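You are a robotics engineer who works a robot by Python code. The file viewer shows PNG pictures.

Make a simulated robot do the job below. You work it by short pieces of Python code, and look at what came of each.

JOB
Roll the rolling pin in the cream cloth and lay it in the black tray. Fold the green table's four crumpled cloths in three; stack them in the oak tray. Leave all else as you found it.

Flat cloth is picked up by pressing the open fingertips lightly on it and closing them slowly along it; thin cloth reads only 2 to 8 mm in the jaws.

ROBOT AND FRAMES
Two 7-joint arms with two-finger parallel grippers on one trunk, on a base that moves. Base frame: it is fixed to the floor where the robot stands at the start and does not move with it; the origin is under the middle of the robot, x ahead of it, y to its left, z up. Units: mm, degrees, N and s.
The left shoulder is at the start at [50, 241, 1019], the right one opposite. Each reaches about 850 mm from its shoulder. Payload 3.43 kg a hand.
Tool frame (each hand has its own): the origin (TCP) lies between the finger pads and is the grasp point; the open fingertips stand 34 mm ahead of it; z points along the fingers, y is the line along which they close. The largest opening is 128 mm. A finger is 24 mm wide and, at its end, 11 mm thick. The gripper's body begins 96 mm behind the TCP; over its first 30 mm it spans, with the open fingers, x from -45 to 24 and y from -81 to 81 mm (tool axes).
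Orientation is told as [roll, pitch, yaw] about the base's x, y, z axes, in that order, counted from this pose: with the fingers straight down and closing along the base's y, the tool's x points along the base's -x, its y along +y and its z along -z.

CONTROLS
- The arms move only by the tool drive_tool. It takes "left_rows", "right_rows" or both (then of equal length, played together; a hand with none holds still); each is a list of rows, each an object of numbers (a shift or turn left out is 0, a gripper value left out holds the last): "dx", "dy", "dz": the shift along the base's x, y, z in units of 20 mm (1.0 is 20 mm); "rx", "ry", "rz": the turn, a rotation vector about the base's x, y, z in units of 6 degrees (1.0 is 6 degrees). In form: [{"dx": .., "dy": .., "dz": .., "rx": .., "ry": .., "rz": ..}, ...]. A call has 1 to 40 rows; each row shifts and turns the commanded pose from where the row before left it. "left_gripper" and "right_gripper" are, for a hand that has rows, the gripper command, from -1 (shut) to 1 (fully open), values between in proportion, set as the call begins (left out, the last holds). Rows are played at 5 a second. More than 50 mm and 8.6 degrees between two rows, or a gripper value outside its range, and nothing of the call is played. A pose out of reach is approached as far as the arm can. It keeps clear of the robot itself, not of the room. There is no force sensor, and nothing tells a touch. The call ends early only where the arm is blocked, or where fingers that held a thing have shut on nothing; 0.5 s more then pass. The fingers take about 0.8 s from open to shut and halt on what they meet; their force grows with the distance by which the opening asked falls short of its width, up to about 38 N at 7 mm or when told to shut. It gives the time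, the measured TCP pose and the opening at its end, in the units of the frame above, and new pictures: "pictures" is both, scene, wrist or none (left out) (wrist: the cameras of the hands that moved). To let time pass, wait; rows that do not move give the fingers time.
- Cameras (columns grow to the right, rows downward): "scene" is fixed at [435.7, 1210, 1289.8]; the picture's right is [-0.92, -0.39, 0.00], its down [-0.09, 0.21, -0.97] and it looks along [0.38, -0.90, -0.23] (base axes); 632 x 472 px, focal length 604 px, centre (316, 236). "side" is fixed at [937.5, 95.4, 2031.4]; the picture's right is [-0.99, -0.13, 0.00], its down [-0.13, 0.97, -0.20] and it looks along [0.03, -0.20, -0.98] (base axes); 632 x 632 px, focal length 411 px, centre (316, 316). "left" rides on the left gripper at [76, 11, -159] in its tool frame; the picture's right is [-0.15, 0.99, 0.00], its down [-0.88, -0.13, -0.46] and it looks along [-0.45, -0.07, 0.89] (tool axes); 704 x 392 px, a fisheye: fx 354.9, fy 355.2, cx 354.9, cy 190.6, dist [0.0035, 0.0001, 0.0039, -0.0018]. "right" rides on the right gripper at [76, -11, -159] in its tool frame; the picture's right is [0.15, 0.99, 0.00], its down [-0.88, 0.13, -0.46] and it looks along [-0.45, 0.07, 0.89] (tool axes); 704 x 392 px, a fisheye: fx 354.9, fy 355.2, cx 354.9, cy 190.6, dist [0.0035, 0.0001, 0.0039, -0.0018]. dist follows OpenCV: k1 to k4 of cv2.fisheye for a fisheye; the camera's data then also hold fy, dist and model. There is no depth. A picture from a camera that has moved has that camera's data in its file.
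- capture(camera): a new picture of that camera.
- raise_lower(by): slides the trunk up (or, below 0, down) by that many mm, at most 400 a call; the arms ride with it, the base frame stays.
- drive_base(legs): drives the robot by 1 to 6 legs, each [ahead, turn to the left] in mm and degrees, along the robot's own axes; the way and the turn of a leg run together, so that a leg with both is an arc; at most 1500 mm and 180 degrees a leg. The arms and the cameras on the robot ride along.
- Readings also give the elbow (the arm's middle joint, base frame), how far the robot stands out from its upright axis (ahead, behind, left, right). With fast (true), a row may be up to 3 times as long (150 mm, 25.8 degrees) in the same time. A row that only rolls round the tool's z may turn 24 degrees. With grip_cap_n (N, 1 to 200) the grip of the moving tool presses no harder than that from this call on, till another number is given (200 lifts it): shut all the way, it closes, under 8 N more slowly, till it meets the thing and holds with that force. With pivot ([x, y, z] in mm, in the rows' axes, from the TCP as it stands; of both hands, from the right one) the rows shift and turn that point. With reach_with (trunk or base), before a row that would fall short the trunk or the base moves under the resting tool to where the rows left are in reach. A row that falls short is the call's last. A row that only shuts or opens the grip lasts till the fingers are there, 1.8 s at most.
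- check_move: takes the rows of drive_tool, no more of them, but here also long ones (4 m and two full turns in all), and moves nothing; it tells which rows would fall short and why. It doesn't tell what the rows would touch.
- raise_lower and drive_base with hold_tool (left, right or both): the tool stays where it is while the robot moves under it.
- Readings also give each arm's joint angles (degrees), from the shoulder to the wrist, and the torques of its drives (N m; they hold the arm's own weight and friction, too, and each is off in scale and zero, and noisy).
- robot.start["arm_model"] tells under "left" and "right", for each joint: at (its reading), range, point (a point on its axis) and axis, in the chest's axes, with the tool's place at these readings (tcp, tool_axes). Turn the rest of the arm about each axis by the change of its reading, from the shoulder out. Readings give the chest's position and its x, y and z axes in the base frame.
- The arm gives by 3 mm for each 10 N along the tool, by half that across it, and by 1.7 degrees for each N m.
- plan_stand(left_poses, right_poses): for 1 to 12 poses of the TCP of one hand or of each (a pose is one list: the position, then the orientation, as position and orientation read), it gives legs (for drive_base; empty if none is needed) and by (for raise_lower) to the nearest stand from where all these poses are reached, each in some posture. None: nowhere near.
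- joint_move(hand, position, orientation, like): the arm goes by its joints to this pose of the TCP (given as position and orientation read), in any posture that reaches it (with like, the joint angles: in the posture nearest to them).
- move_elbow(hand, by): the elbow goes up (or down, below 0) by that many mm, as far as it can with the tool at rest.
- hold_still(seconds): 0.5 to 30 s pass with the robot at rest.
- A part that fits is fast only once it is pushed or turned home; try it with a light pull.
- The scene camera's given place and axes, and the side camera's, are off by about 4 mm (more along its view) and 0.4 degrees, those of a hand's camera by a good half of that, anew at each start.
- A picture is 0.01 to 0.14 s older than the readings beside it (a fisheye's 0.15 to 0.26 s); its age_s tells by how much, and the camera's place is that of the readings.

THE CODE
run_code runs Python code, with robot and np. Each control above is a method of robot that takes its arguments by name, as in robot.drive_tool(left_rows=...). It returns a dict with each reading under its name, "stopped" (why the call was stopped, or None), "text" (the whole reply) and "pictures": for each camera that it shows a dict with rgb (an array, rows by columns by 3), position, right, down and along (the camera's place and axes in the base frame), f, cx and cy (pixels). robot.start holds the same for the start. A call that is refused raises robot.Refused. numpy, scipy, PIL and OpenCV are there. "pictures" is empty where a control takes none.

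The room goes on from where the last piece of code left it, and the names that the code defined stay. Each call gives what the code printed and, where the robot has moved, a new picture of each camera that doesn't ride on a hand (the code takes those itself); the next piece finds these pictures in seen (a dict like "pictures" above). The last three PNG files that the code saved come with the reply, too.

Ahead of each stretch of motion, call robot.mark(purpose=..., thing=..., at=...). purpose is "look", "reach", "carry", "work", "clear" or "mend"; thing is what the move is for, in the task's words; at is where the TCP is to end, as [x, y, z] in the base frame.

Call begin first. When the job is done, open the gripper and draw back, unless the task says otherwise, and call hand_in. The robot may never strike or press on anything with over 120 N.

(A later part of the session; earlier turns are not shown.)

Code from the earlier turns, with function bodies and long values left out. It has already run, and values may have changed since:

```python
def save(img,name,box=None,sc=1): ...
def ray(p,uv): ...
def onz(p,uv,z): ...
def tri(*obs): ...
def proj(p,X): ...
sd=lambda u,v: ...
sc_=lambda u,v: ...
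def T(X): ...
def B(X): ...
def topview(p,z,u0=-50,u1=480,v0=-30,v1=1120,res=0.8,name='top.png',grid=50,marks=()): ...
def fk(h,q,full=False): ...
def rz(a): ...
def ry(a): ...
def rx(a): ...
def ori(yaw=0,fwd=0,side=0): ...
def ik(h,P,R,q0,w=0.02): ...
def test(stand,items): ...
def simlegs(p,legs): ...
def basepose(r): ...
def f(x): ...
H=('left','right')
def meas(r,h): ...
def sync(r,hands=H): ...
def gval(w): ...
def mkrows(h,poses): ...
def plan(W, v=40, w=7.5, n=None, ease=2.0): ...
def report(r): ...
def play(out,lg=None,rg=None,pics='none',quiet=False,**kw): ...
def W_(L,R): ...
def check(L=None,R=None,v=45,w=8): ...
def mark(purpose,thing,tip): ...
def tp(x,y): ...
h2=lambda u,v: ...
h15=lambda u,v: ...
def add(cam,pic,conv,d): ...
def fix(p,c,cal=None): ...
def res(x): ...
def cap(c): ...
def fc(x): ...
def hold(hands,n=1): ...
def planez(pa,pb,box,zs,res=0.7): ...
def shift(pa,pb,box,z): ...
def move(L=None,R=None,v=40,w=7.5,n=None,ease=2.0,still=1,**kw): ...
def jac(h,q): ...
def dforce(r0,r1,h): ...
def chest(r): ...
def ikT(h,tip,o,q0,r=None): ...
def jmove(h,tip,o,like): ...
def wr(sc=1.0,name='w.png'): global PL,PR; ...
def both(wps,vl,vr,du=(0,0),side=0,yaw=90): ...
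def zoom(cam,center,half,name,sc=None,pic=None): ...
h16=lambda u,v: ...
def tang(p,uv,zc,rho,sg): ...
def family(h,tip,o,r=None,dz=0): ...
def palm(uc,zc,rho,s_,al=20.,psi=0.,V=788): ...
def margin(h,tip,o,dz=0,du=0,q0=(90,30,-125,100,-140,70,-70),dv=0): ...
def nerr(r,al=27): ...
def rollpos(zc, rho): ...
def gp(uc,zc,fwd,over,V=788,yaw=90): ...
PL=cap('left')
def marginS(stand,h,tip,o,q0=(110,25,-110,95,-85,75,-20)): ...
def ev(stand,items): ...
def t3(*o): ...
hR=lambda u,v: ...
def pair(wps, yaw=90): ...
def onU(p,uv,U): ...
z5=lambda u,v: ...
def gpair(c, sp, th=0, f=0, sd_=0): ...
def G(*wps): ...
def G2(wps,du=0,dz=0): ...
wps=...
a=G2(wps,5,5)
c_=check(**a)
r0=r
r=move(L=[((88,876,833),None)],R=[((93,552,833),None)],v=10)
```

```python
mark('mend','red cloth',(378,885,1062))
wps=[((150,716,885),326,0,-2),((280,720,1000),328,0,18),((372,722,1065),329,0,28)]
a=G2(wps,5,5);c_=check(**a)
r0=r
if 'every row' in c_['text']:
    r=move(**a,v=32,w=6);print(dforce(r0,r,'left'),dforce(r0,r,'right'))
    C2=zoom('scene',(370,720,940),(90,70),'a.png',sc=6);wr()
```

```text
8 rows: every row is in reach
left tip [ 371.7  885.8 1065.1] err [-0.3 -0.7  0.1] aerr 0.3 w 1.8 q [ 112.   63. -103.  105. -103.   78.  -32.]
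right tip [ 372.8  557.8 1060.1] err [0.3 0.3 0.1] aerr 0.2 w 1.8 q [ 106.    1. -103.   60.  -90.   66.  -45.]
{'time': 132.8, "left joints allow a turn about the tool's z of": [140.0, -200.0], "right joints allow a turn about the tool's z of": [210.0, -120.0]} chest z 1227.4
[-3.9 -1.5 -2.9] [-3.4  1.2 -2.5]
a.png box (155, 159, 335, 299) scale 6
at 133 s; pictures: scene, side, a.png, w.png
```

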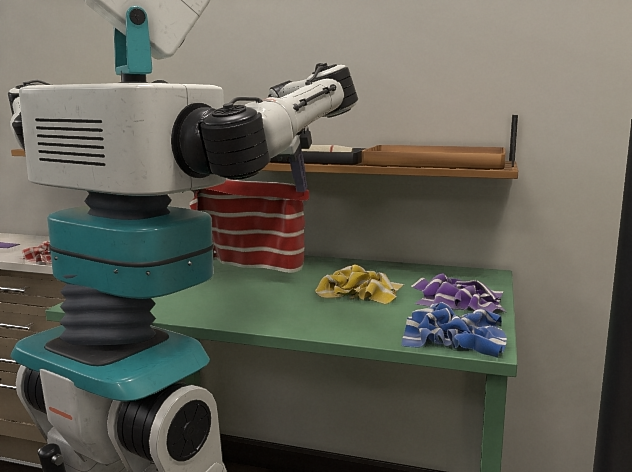

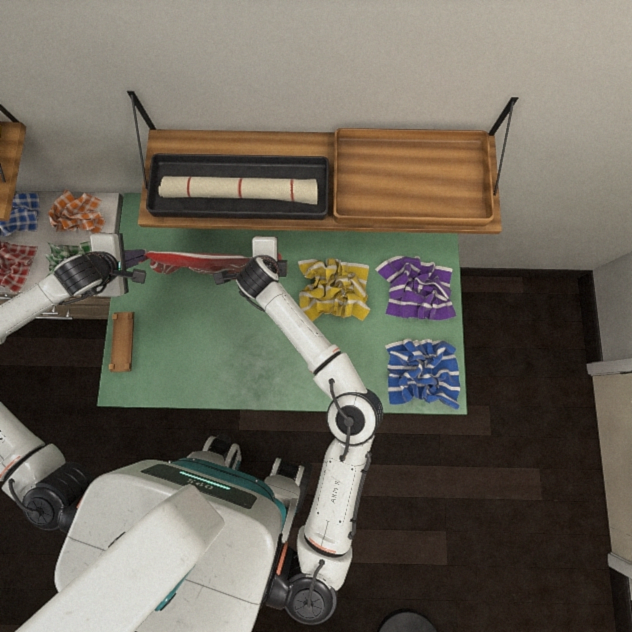

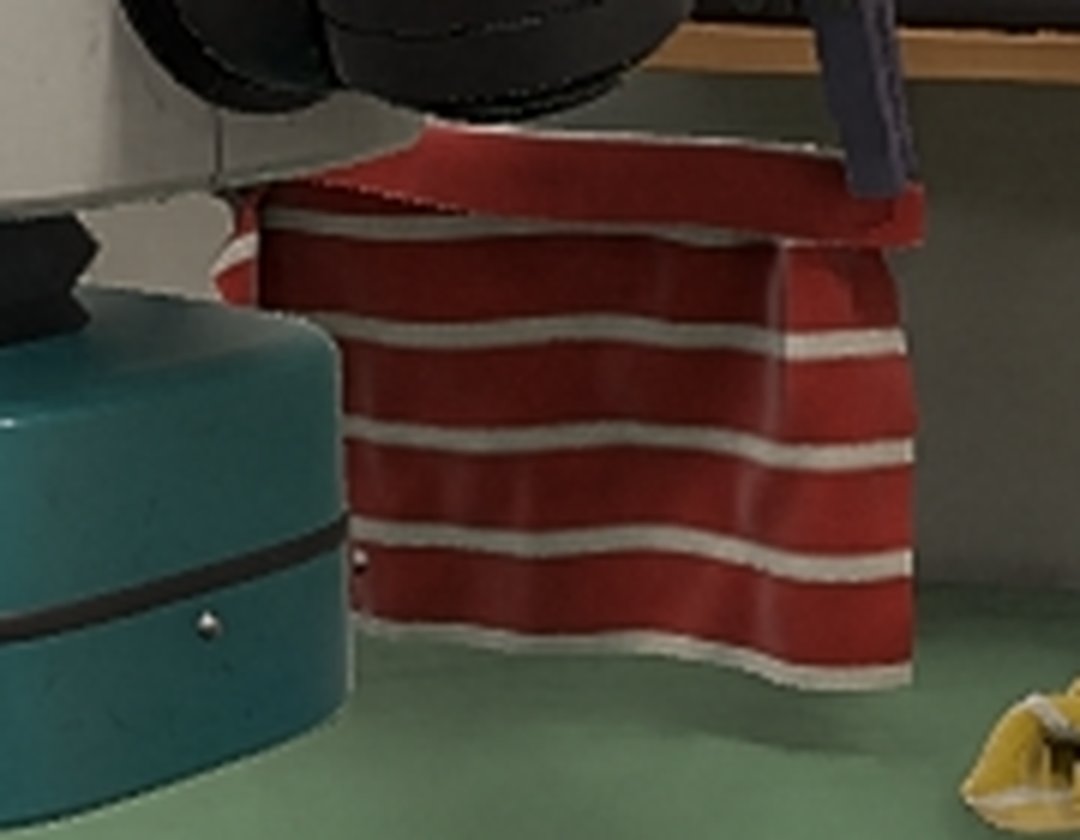

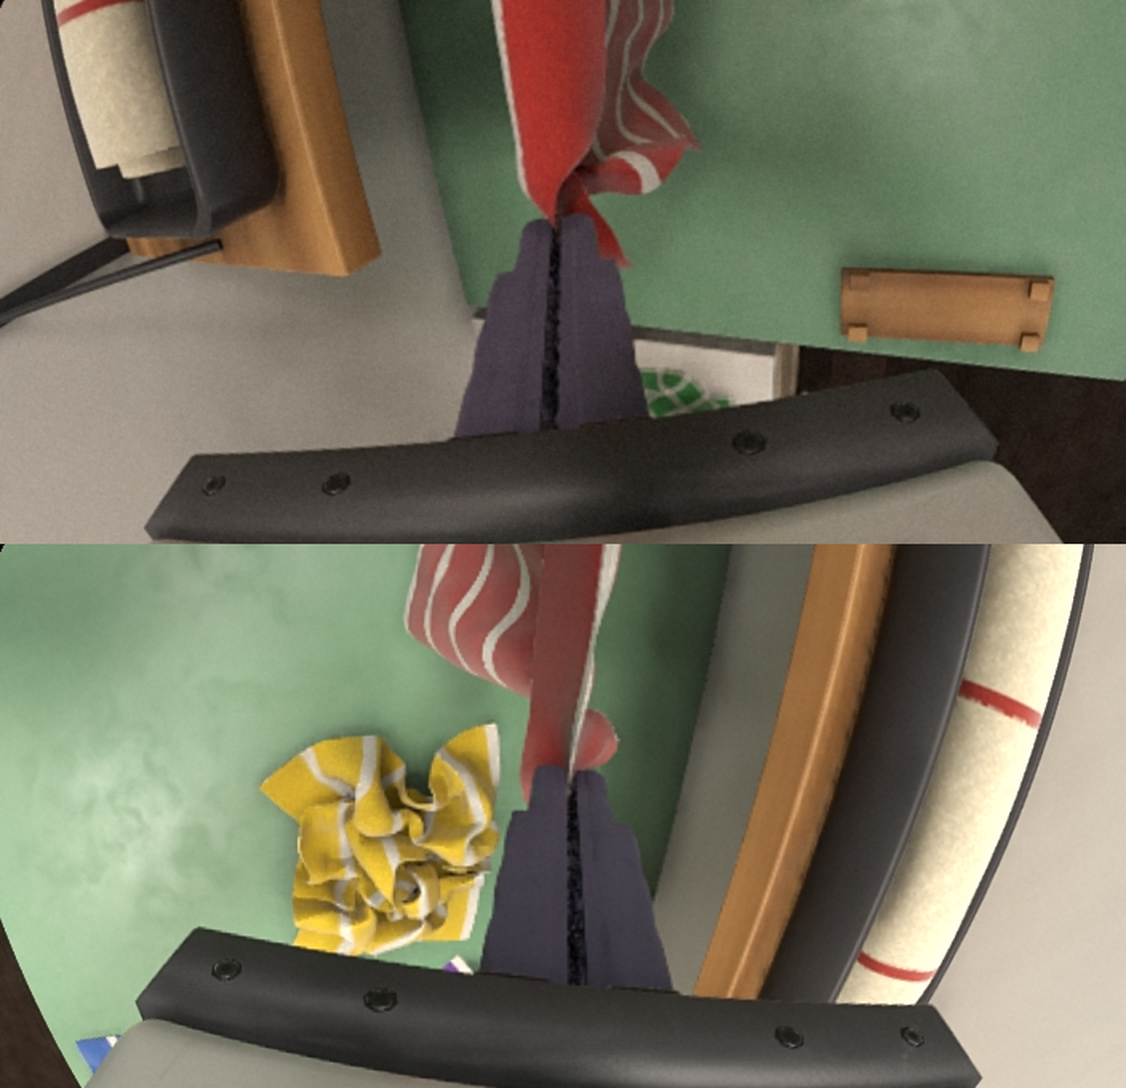

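```python
wps=[((380,752,1052),328,0,28),((358,738,1012),328,0,26),((300,722,955),328,0,20),((235,716,900),328,0,12),((140,714,842),328,0,-2),((86,714,829),327,0,-14)]
a=G2(wps,5,5);c_=check(**a)
mark('work','red cloth',(77,878,801))
if 'every row' in c_['text']:
    r=move(**a,v=[20,20,24,26,24,20],w=6);wr()
    S2=cap('side');_=topview(S2,801,-20,430,470,970,res=0.5,name='b.png')
```

```text
10 rows: every row is in reach
left tip [ 86.3 876.9 828.8] err [ 0.3 -0.6 -0.2] aerr 0.1 w 1.8 q [  88.   66. -116.  121.  -92.   71.  -21.]
right tip [ 91.2 550.7 829. ] err [0.2 0.2 0. ] aerr 0.4 w 1.8 q [  88.   10. -113.   85.  -78.   75.  -35.]
{'time': 140.4, "left joints allow a turn about the tool's z of": [150.0, -190.0], "right joints allow a turn about the tool's z of": [220.0, -130.0]} chest z 1226.6
at 141 s; pictures: scene, side, w.png, b.png
```

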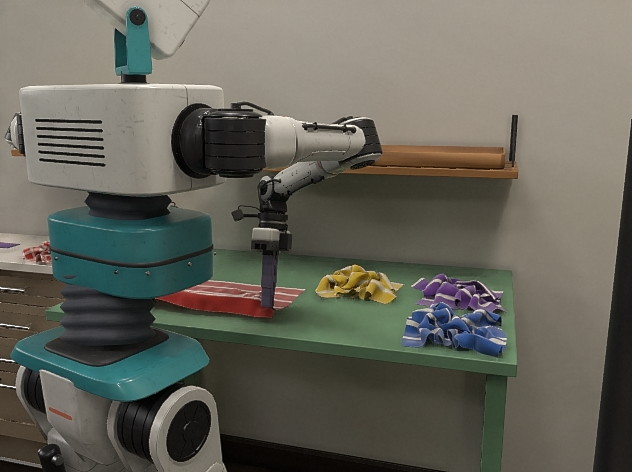

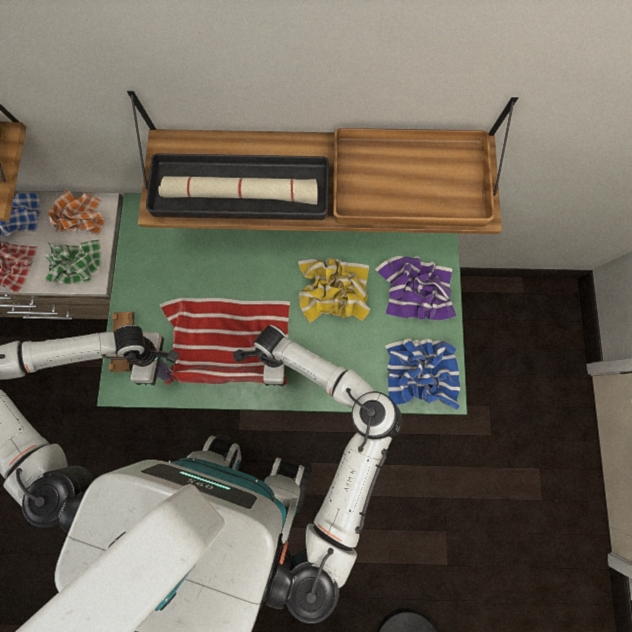

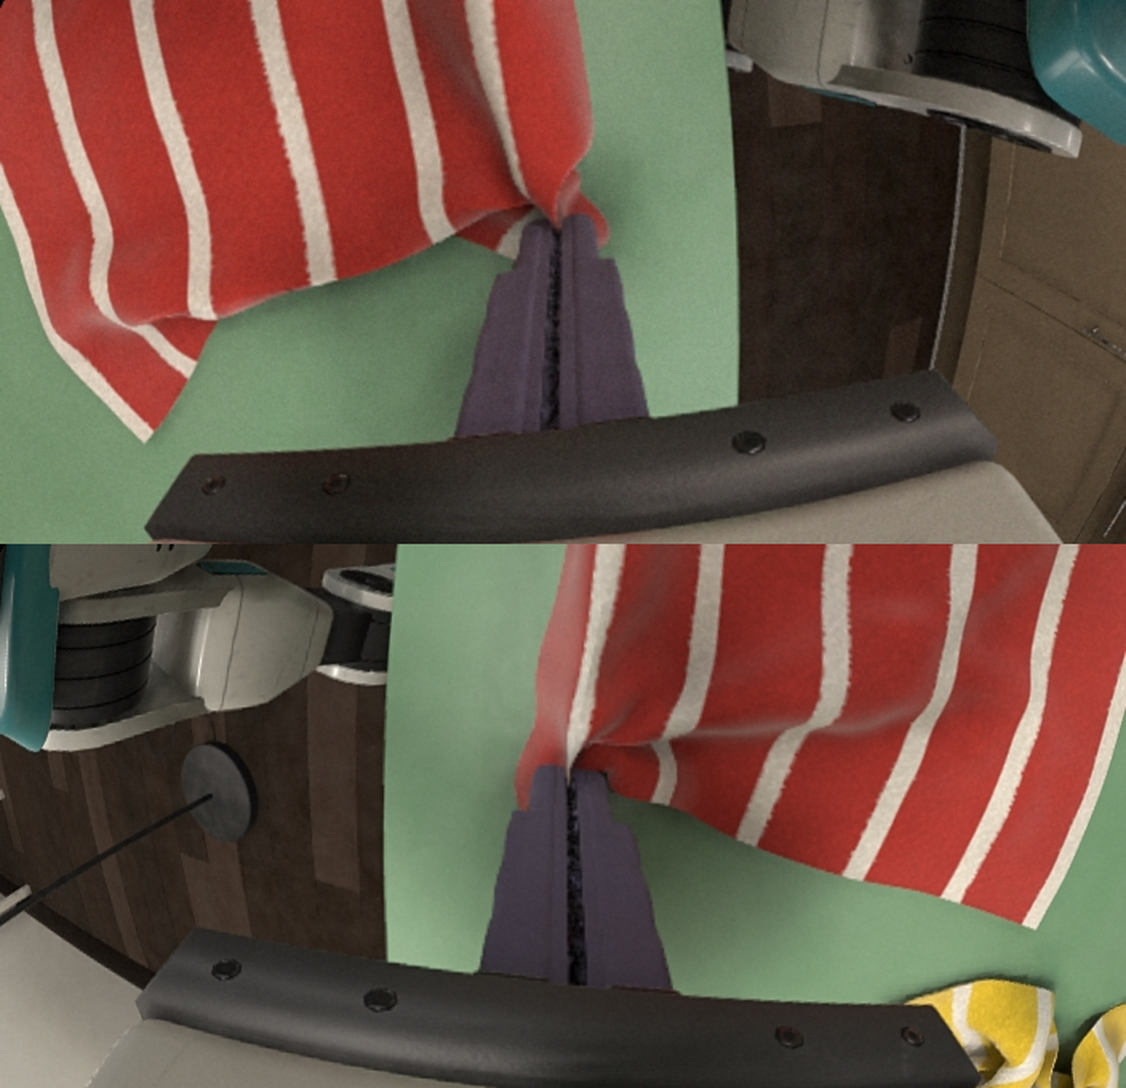

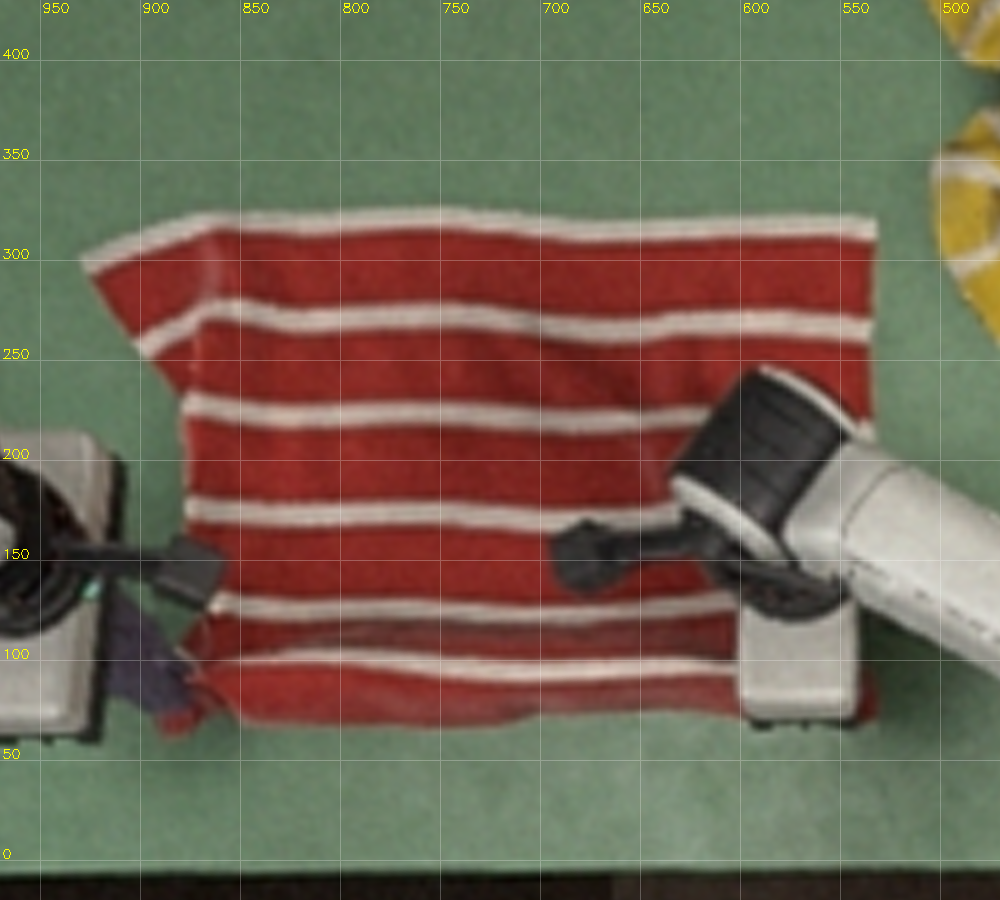

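```python
r=move(L=[((84,877,815),(90,-18,0)),((80,877,806),(90,-8,0)),((78,877,800.2),(90,0,0))],R=[((89,550,815),(-90,-18,0)),((85,550,806),(-90,-8,0)),((83,550,800.2),(-90,0,0))],v=10,w=5,still=0)
mark('clear','red cloth',(58,877,800))
r=move(L=[((59,877,800.2),None)],R=[((64,550,800.2),None)],n=3,ease=0,lg=38,rg=38)
wr();S2=cap('side');_=topview(S2,801,-20,430,470,970,res=0.5,name='b.png')
```

```text
left tip [ 78.5 876.4 802.3] err [ 0.5 -0.6  2.1] aerr 0.4 w 1.8 q [  85.   69. -122.  133. -119.   65.   -3.]
right tip [ 84.  551.  803.6] err [1.  1.  3.4] aerr 0.3 w 1.8 q [  90.   14. -120.  102.  -96.   61.  -16.]
{'time': 142.5, "left joints allow a turn about the tool's z of": [170.0, -180.0], "right joints allow a turn about the tool's z of": [190.0, -150.0]} chest z 1226.5
left tip [ 60.6 876.3 802. ] err [ 1.6 -0.7  1.8] aerr 0.7 w 38.1 q [  84.   70. -123.  137. -122.   66.    0.]
right tip [ 65.  551.4 801.8] err [1.  1.4 1.6] aerr 0.5 w 37.8 q [  91.   15. -120.  107.  -99.   61.  -12.]
{'time': 143.5, "left joints allow a turn about the tool's z of": [180.0, -170.0], "right joints allow a turn about the tool's z of": [190.0, -160.0]} chest z 1226.3
at 144 s; pictures: scene, side, w.png, b.png
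```

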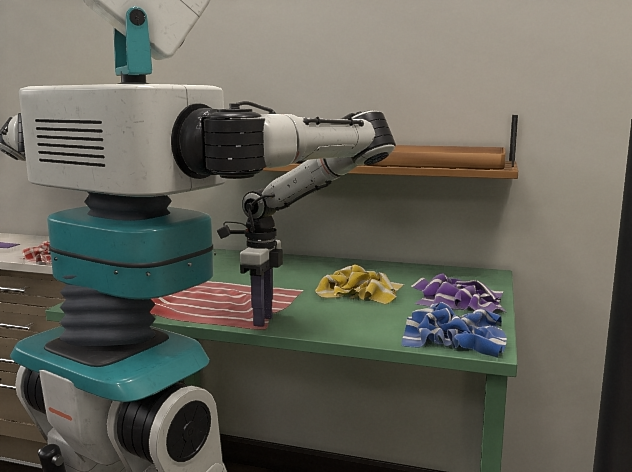

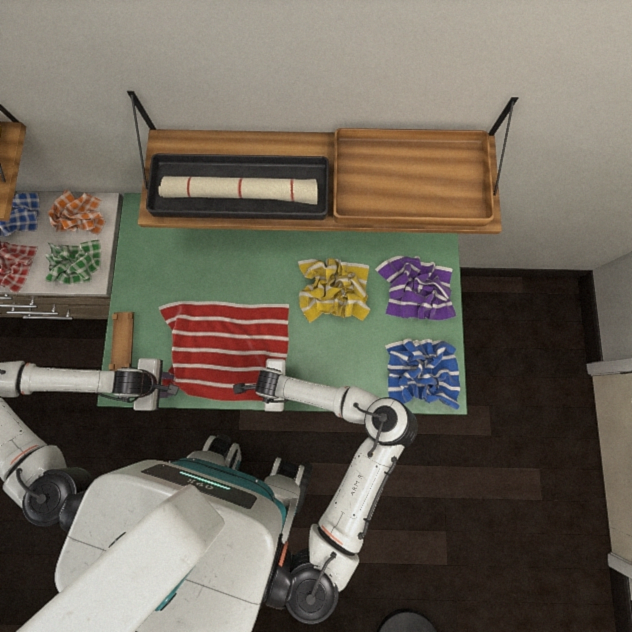

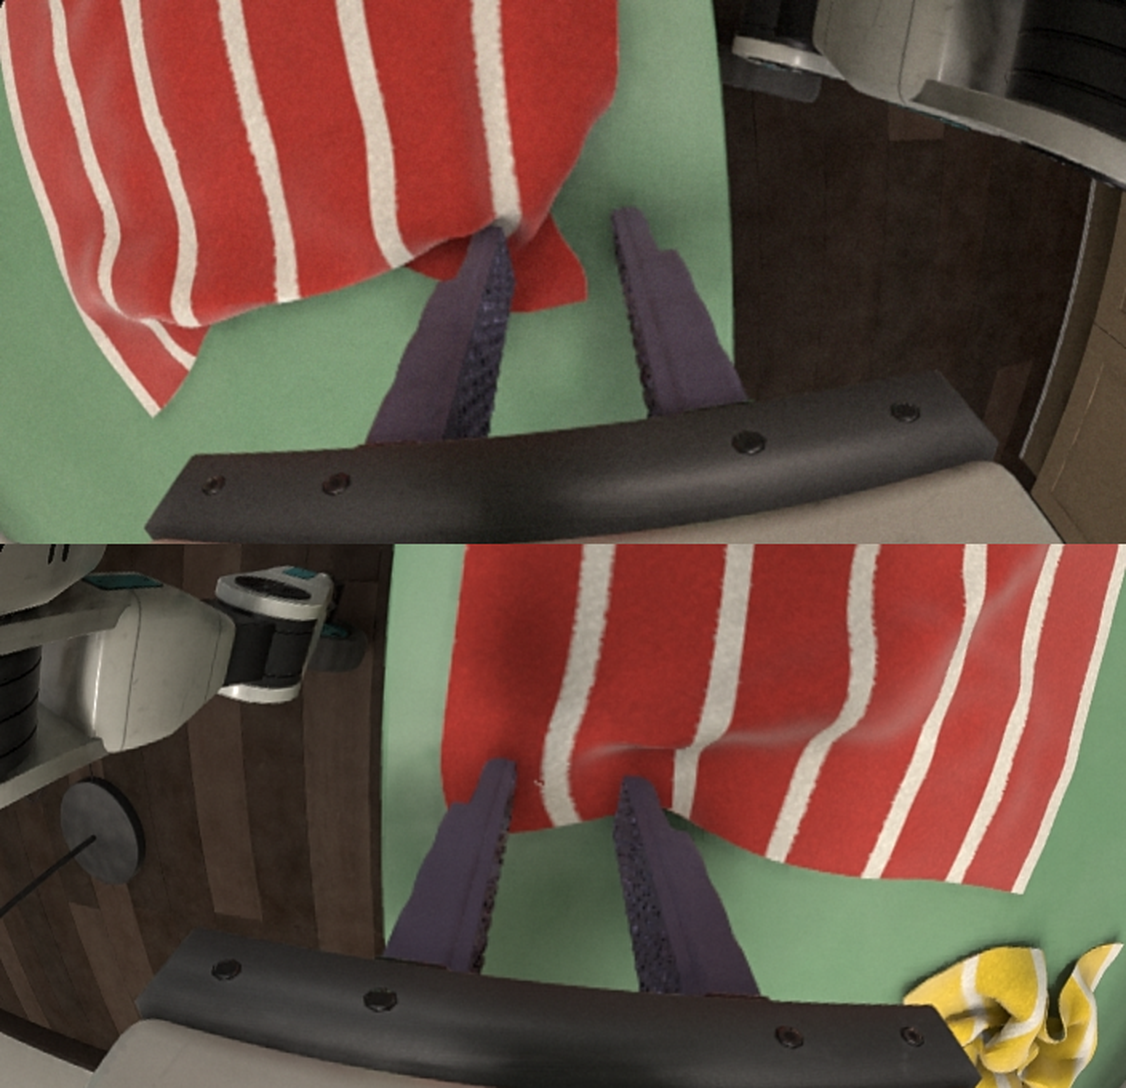

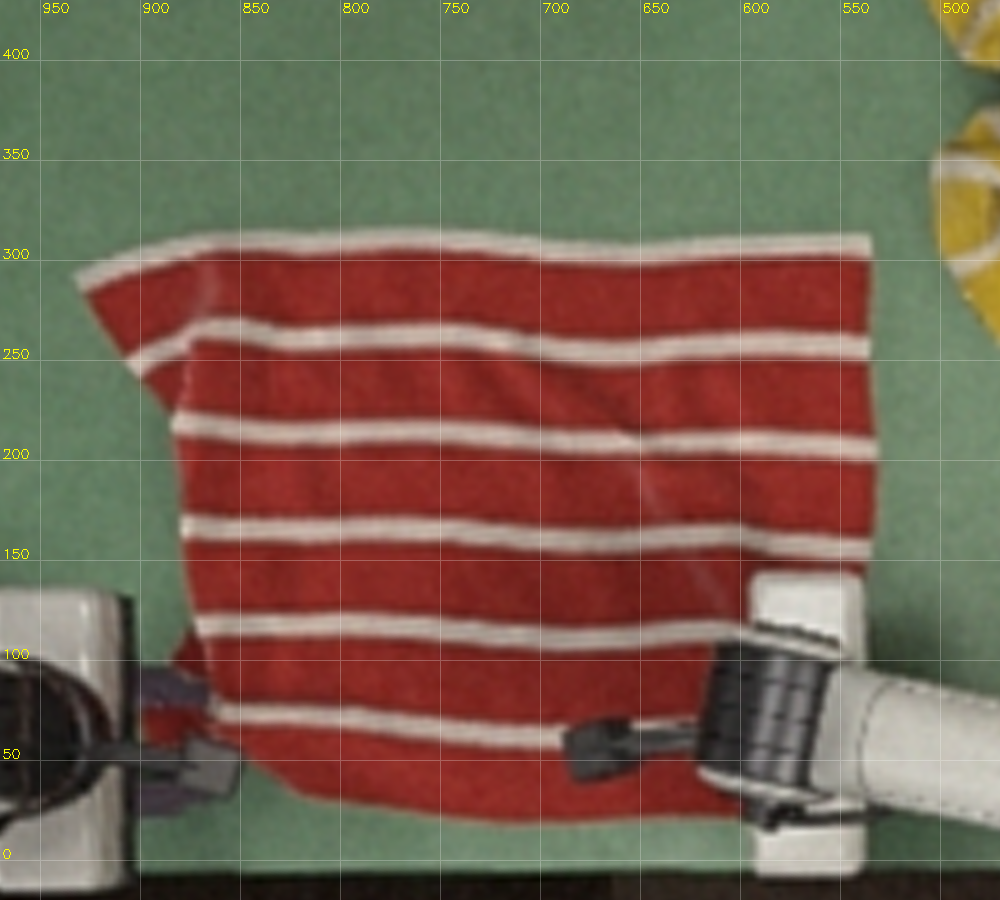

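```python
mark('work','red cloth',(50,920,800))
r=move(L=[((48,920,800.3),None)],R=[((64,539,800.3),None)],v=10)
wr();S2=cap('side');_=topview(S2,801,-20,430,470,970,res=0.5,name='b.png')
```

```text
left tip [ 48.3 918.8 801.3] err [ 0.3 -1.2  1. ] aerr 0.6 w 37.8 q [  83.   81. -124.  139. -124.   65.   -8.]
right tip [ 63.7 541.2 801.8] err [-0.3  2.2  1.5] aerr 0.5 w 37.8 q [  91.   17. -121.  107.  -99.   60.  -13.]
{'time': 145.2, "left joints allow a turn about the tool's z of": [160.0, -180.0], "right joints allow a turn about the tool's z of": [190.0, -160.0]} chest z 1226.3
at 145 s; pictures: scene, side, w.png, b.png
```

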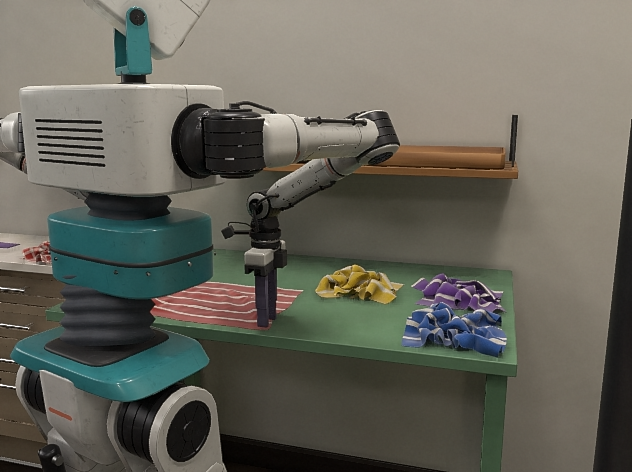

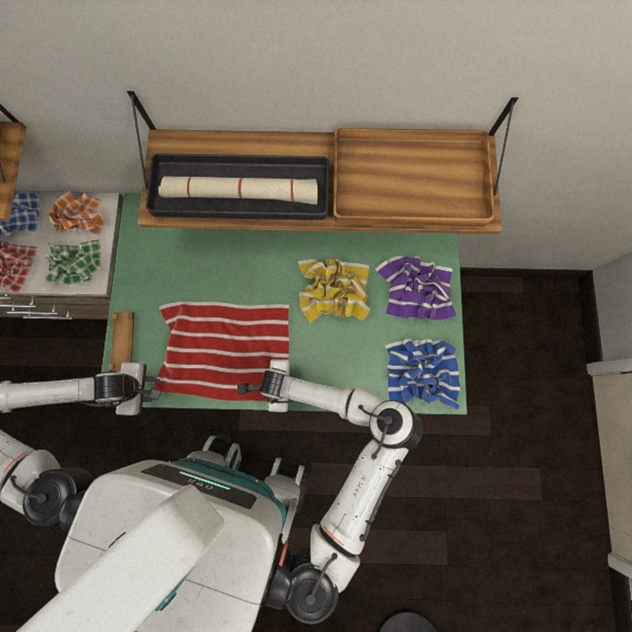

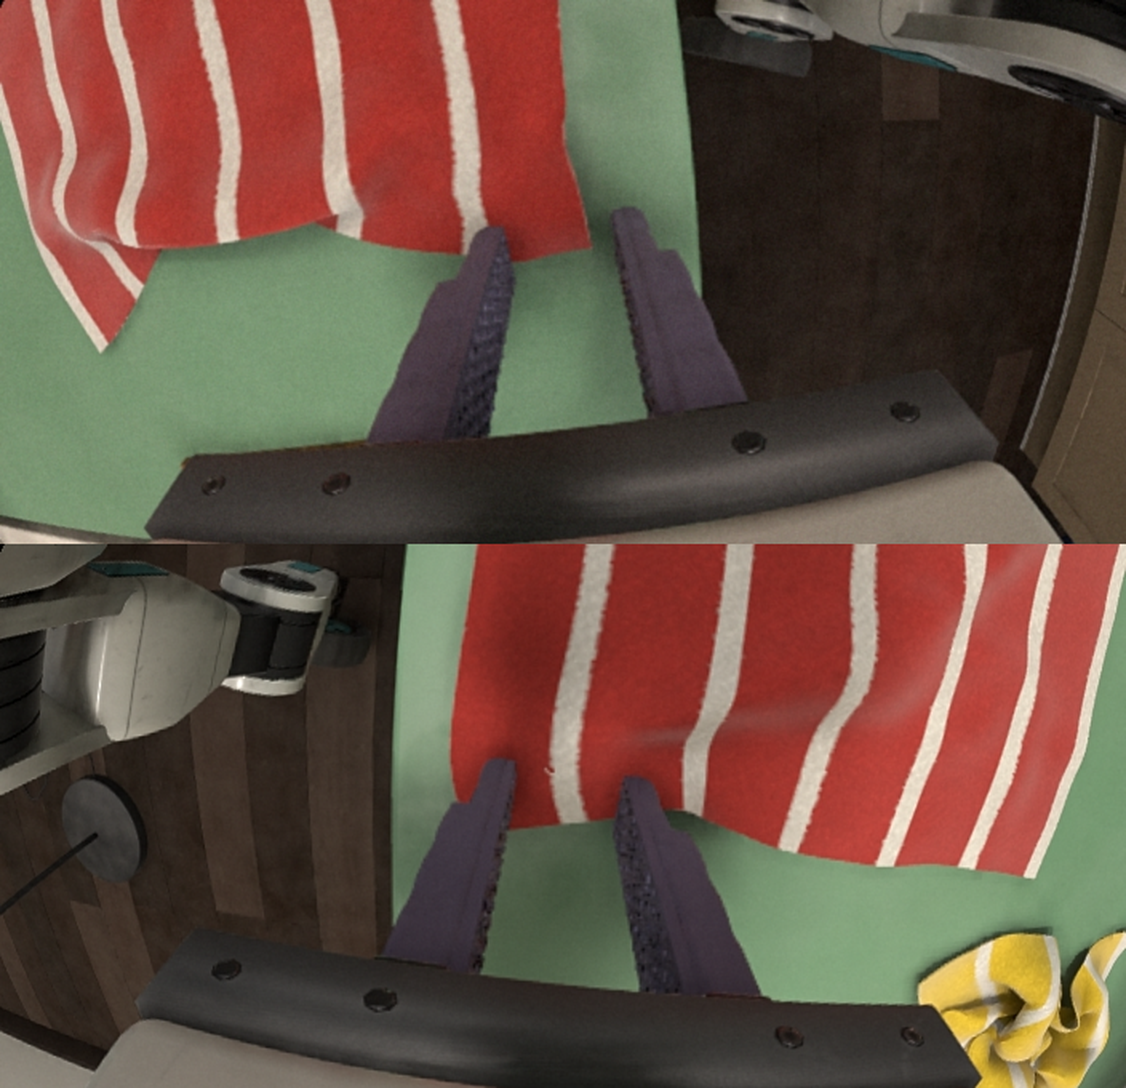

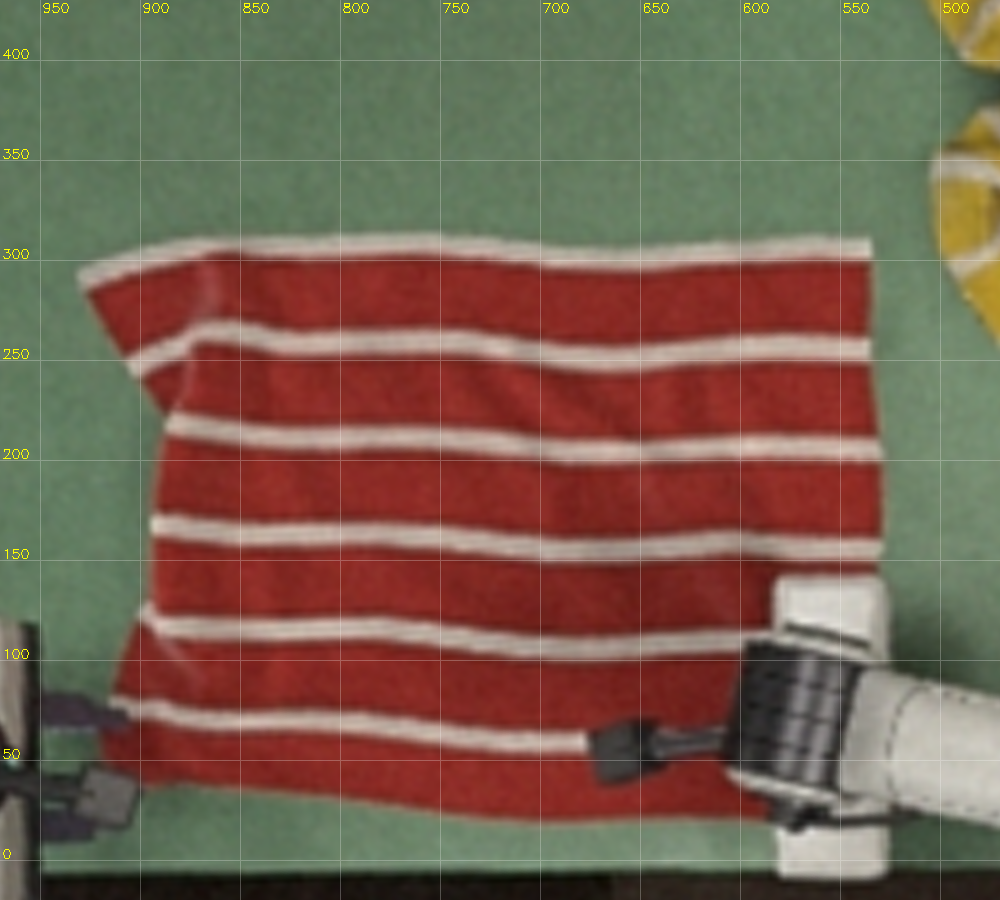

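```python
cc=(171,798);spc=251;thc=-88
appr=G(((60,730,850),375,-3),((140,780,875),290,-50),((*cc,835),spc,thc),((*cc,799),spc,thc))
lift=G(((165,770,900),spc,thc),((170,720,1050),spc,-70),((170,640,1130),spc,-16))
c_=check(L=appr['L']+lift['L'],R=appr['R']+lift['R'])
for st in [(-265,688,-16,1228),(-265,688,-16,1150),(-265,688,-5,1228)]:
    l,r_=gpair((*cc,800),spc,thc);a,qa=marginS(st,'left',*l,q0=(90,25,-110,95,-95,70,-110));b,qb=marginS(st,'right',*r_,q0=(90,25,-110,95,-95,70,70));print(st,a,qa.round(),b,qb.round())
```

```text
29 rows: right hand would fall short: row 12, 13, 14 (row 12: the arm would meet the robot's body; short by 11.0 mm and 4.0 degrees; another posture of the arm reaches the last pose; with reach_with the robot looks for a place from which the rows are in reach)
(-265, 688, -16, 1228) (40, 3, 0) [  82.   42. -107.   82.  -93.   67. -120.] (2, 2, 0) [  56.  -21.  -91.   76. -124.   92.   78.]
(-265, 688, -16, 1150) (40, 3, 0) [  91.   45. -107.   88.  -88.   74. -119.] (2, 2, 0) [  72.  -21.  -91.   82. -108.   93.   85.]
(-265, 688, -5, 1228) (41, 3, 0) [  81.   24. -106.   67.  -90.   69. -128.] (13, 2, 0) [  63.  -10.  -95.   85. -116.   88.   90.]
at 145 s; pictures: scene, side
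```

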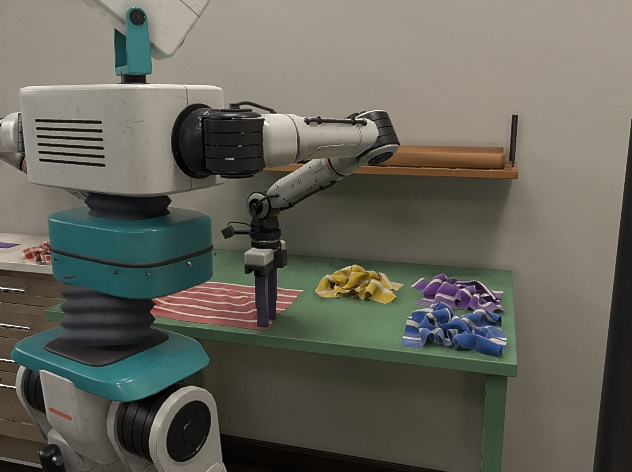

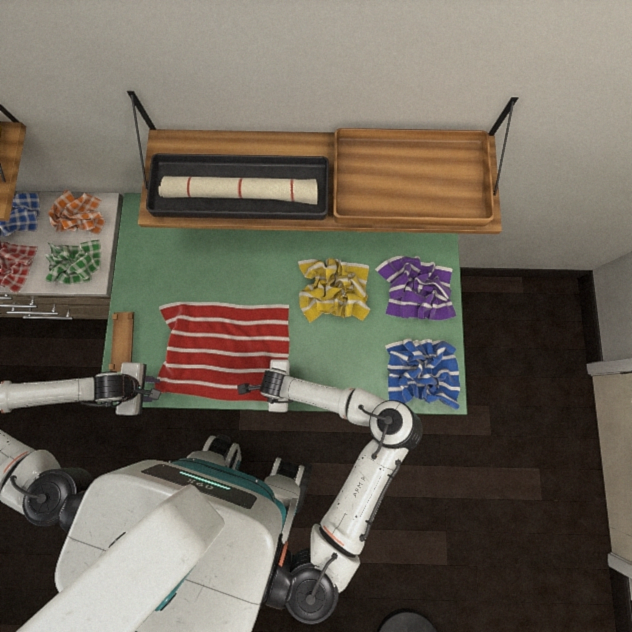

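```python
mark('reach','red cloth',(45,794,800))
r=move(**G(((58,729,835),378,-2),((130,700,880),300,-48)),v=[18,38],lg=50,rg=50,still=0,quiet=True)
r=robot.drive_base(legs=[[0,12]]);sync(r);print(basepose(r))
appr=G(((160,795,862),262,-72),((*cc,825),spc,thc))
c_=check(L=appr['L']+G(((*cc,799),spc,thc))['L']+lift['L'],R=appr['R']+G(((*cc,799),spc,thc))['R']+lift['R'])
if 'every row' in c_['text']:
    r=move(**appr,v=35);wr()
```

```text
[-268.8  690.    -4.1]
23 rows: every row is in reach
left tip [296.4 802.7 824.7] err [ 0.   0.3 -0.3] aerr 0.2 w 49.8 q [  83.   23. -104.   68.  -90.   72. -128.]
right tip [ 45.7 794.8 824.5] err [ 0.1  1.2 -0.5] aerr 0.3 w 49.8 q [  86.  -13. -111.   88.  -94.   70.   96.]
{'time': 151.3, "left joints allow a turn about the tool's z of": [40.0, -300.0], "right joints allow a turn about the tool's z of": [80.0, -260.0]} chest z 1228.6
at 151 s; pictures: scene, side, w.png
```

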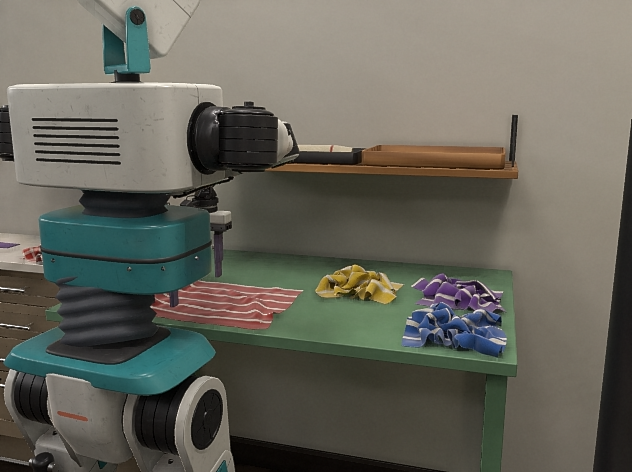

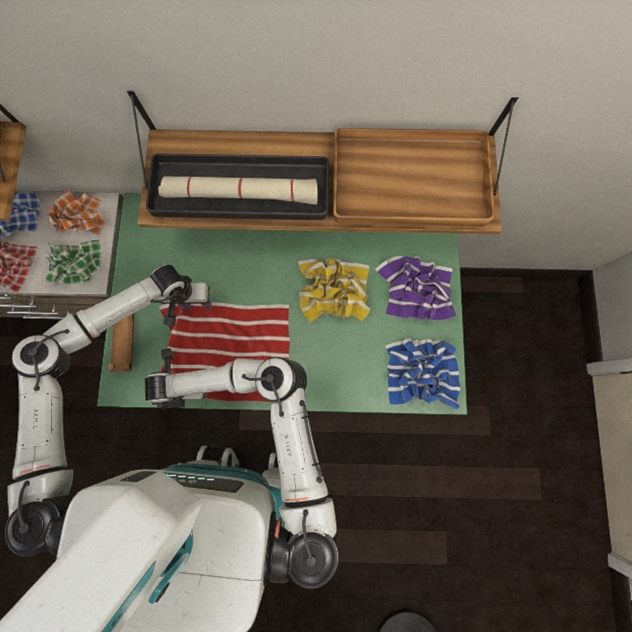

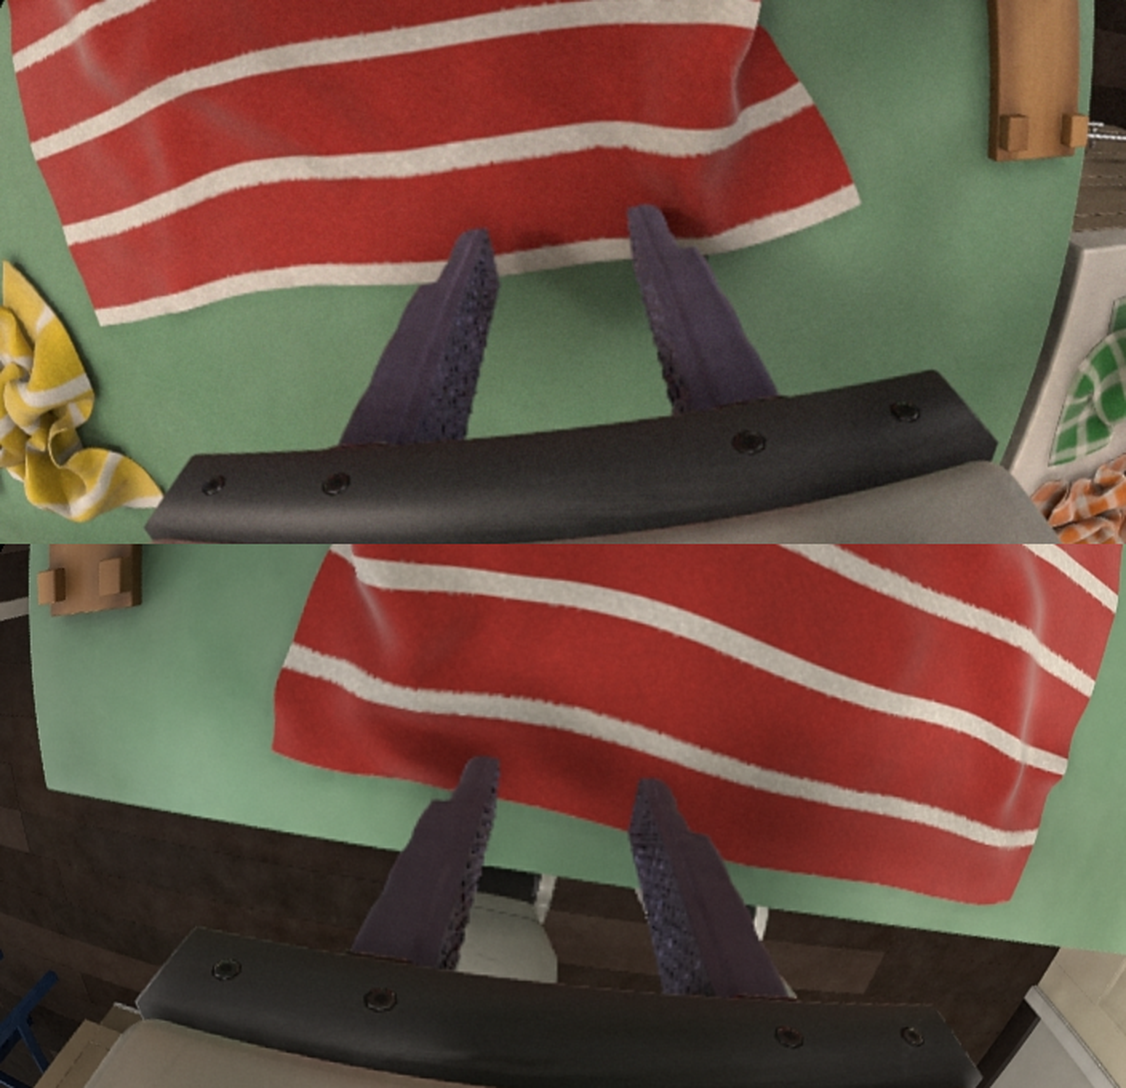

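```python
for nm,p,uv in [('BL',PL,h16(860,204)),('BR',PL,h16(100,326)),('far mid',PL,h16(570,265)),('FL',PR,hR(273,750)),('FR',PR,hR(1009,902)),('near mid',PR,hR(565,814))]: print(nm,T(onz(p,uv,801.5)))
```

```text
BL [295.2 932.7 801.5]
BR [313.  536.  801.5]
far mid [311.4 804.9 801.5]
FL [ 38.9 922.4 801.5]
FR [ 24.4 529.8 801.5]
near mid [ 29.7 792.3 801.5]
at 151 s; pictures: none, as the robot has not moved
```

```python
def pinch(steps=(38,26,13,0),hands=H):
    for w in steps:
        kw={}
        if 'left' in hands: kw['lg']=w
        if 'right' in hands: kw['rg']=w
        r=play(hold(hands),quiet=(w!=steps[-1]),**kw)
    return r
cc=(170.5,799);spc=252.5
r0=r
r=move(**G(((*cc,799),spc,thc)),v=12,still=0);print(dforce(r0,r,'left'),dforce(r0,r,'right'))
mark('work','red cloth',(44,794,799))
r=pinch();wr()
```

```text
left tip [296.5 803.6 801.5] err [-0.2  0.2  2.5] aerr 0.3 w 49.8 q [  80.   22. -104.   65.  -91.   70. -129.]
right tip [ 44.7 795.1 801.7] err [0.3 0.5 2.7] aerr 0.1 w 49.8 q [  83.  -14. -113.   86.  -95.   68.   96.]
{'time': 152.4, "left joints allow a turn about the tool's z of": [40.0, -300.0], "right joints allow a turn about the tool's z of": [100.0, -260.0]} chest z 1228.9
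[-1.3  1.1  6.7] [-0.1 -2.   9.1]
left tip [297.3 803.3 801.5] err [ 0.6 -0.1  2.5] aerr 0.4 w 2.4 q [  80.   22. -104.   65.  -91.   70. -129.]
right tip [ 44.4 796.2 801.8] err [0.1 1.6 2.8] aerr 0.4 w 3.0 q [  83.  -14. -113.   86.  -96.   68.   96.]
{'time': 160.0, "left joints allow a turn about the tool's z of": [40.0, -300.0], "right joints allow a turn about the tool's z of": [100.0, -260.0]} chest z 1228.6
at 160 s; pictures: scene, side, w.png
```

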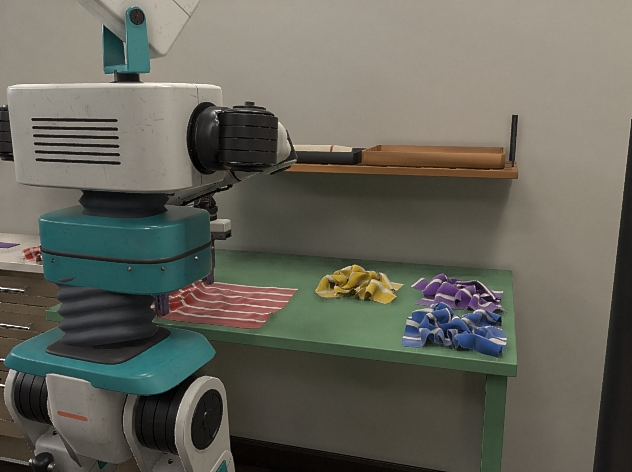

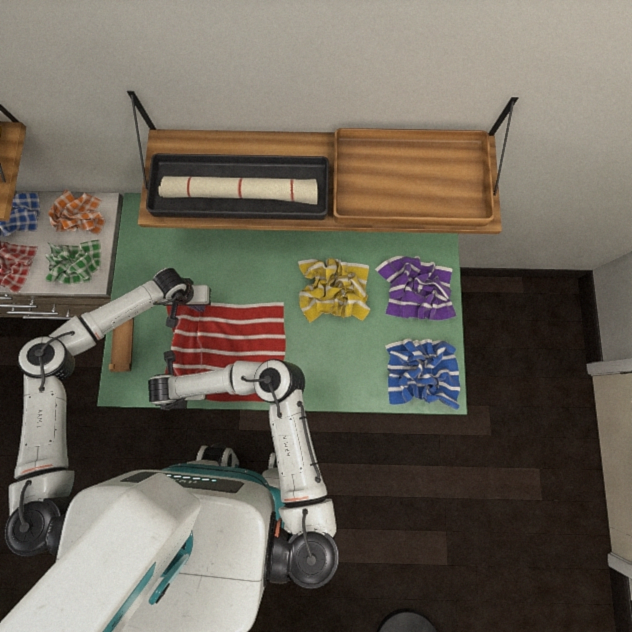

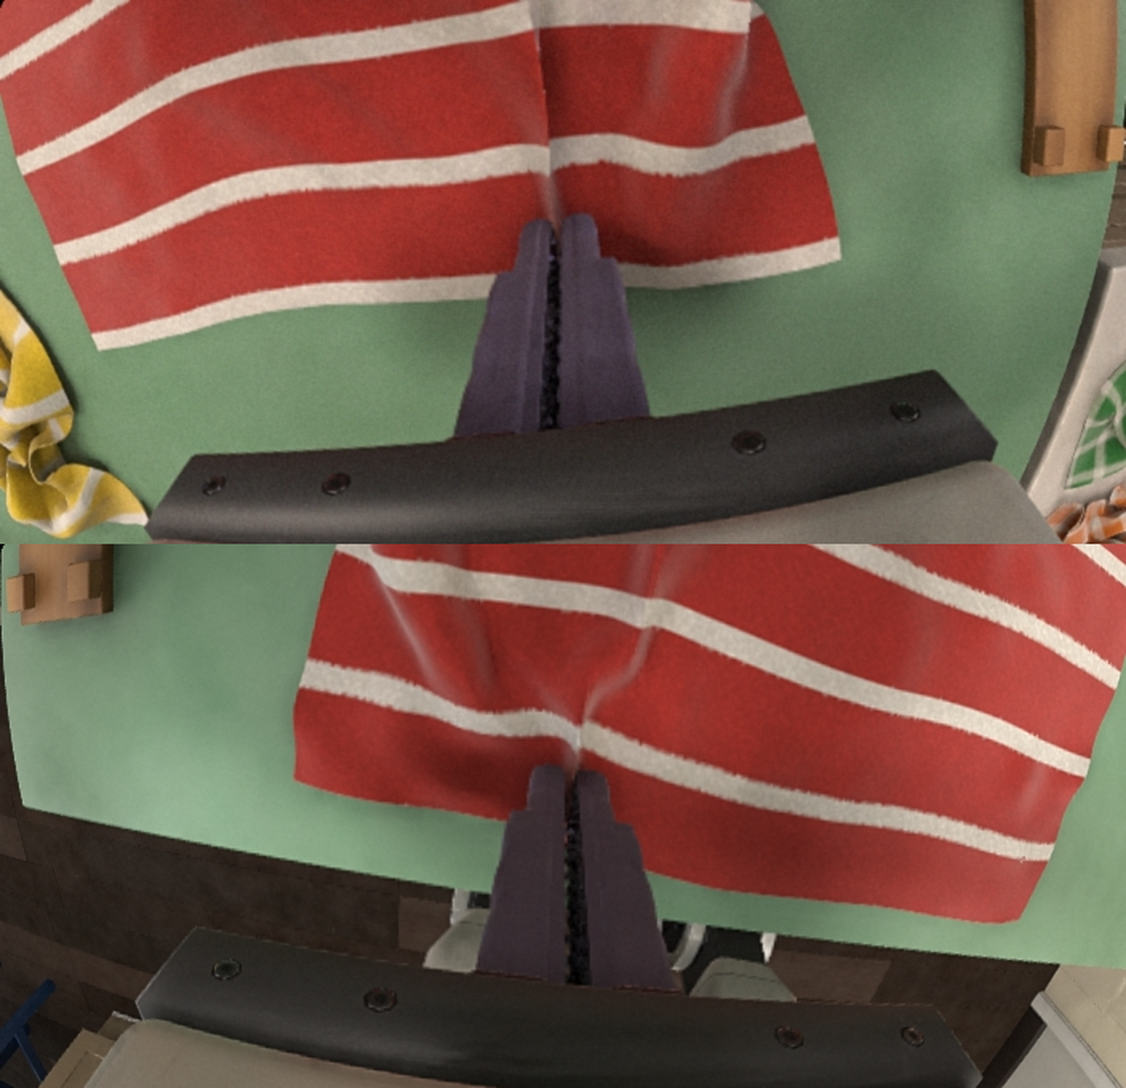

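```python
mark('carry','red cloth',(480,359,1400))
a=G(((170.5,790,860),253.5,thc),((170,745,990),255,-80),((165,690,1100),256,-45),((160,660,1170),257,-4,10));c_=check(**a)
r0=r
if 'every row' in c_['text']:
    r=move(**a,v=[25,32,32,32],w=6.5);print(dforce(r0,r,'left'),dforce(r0,r,'right'));wr()
```

```text
15 rows: every row is in reach
left tip [ 169.   788.6 1169.6] err [ 0.   0.4 -0.4] aerr 0.1 w 2.1 q [125.  35. -94. 104. -68.  96. -20.]
right tip [ 151.4  532.2 1169.9] err [ 0.4  0.4 -0.1] aerr 0.1 w 2.4 q [116.  34. -82. 104. -73. 103. -18.]
{'time': 164.7, "left joints allow a turn about the tool's z of": [150.0, -220.0], "right joints allow a turn about the tool's z of": [220.0, -150.0]} chest z 1228.0
[-1.4  1.3 -1.3] [-1.  -0.9 -6.4]
at 165 s; pictures: scene, side, w.png
```

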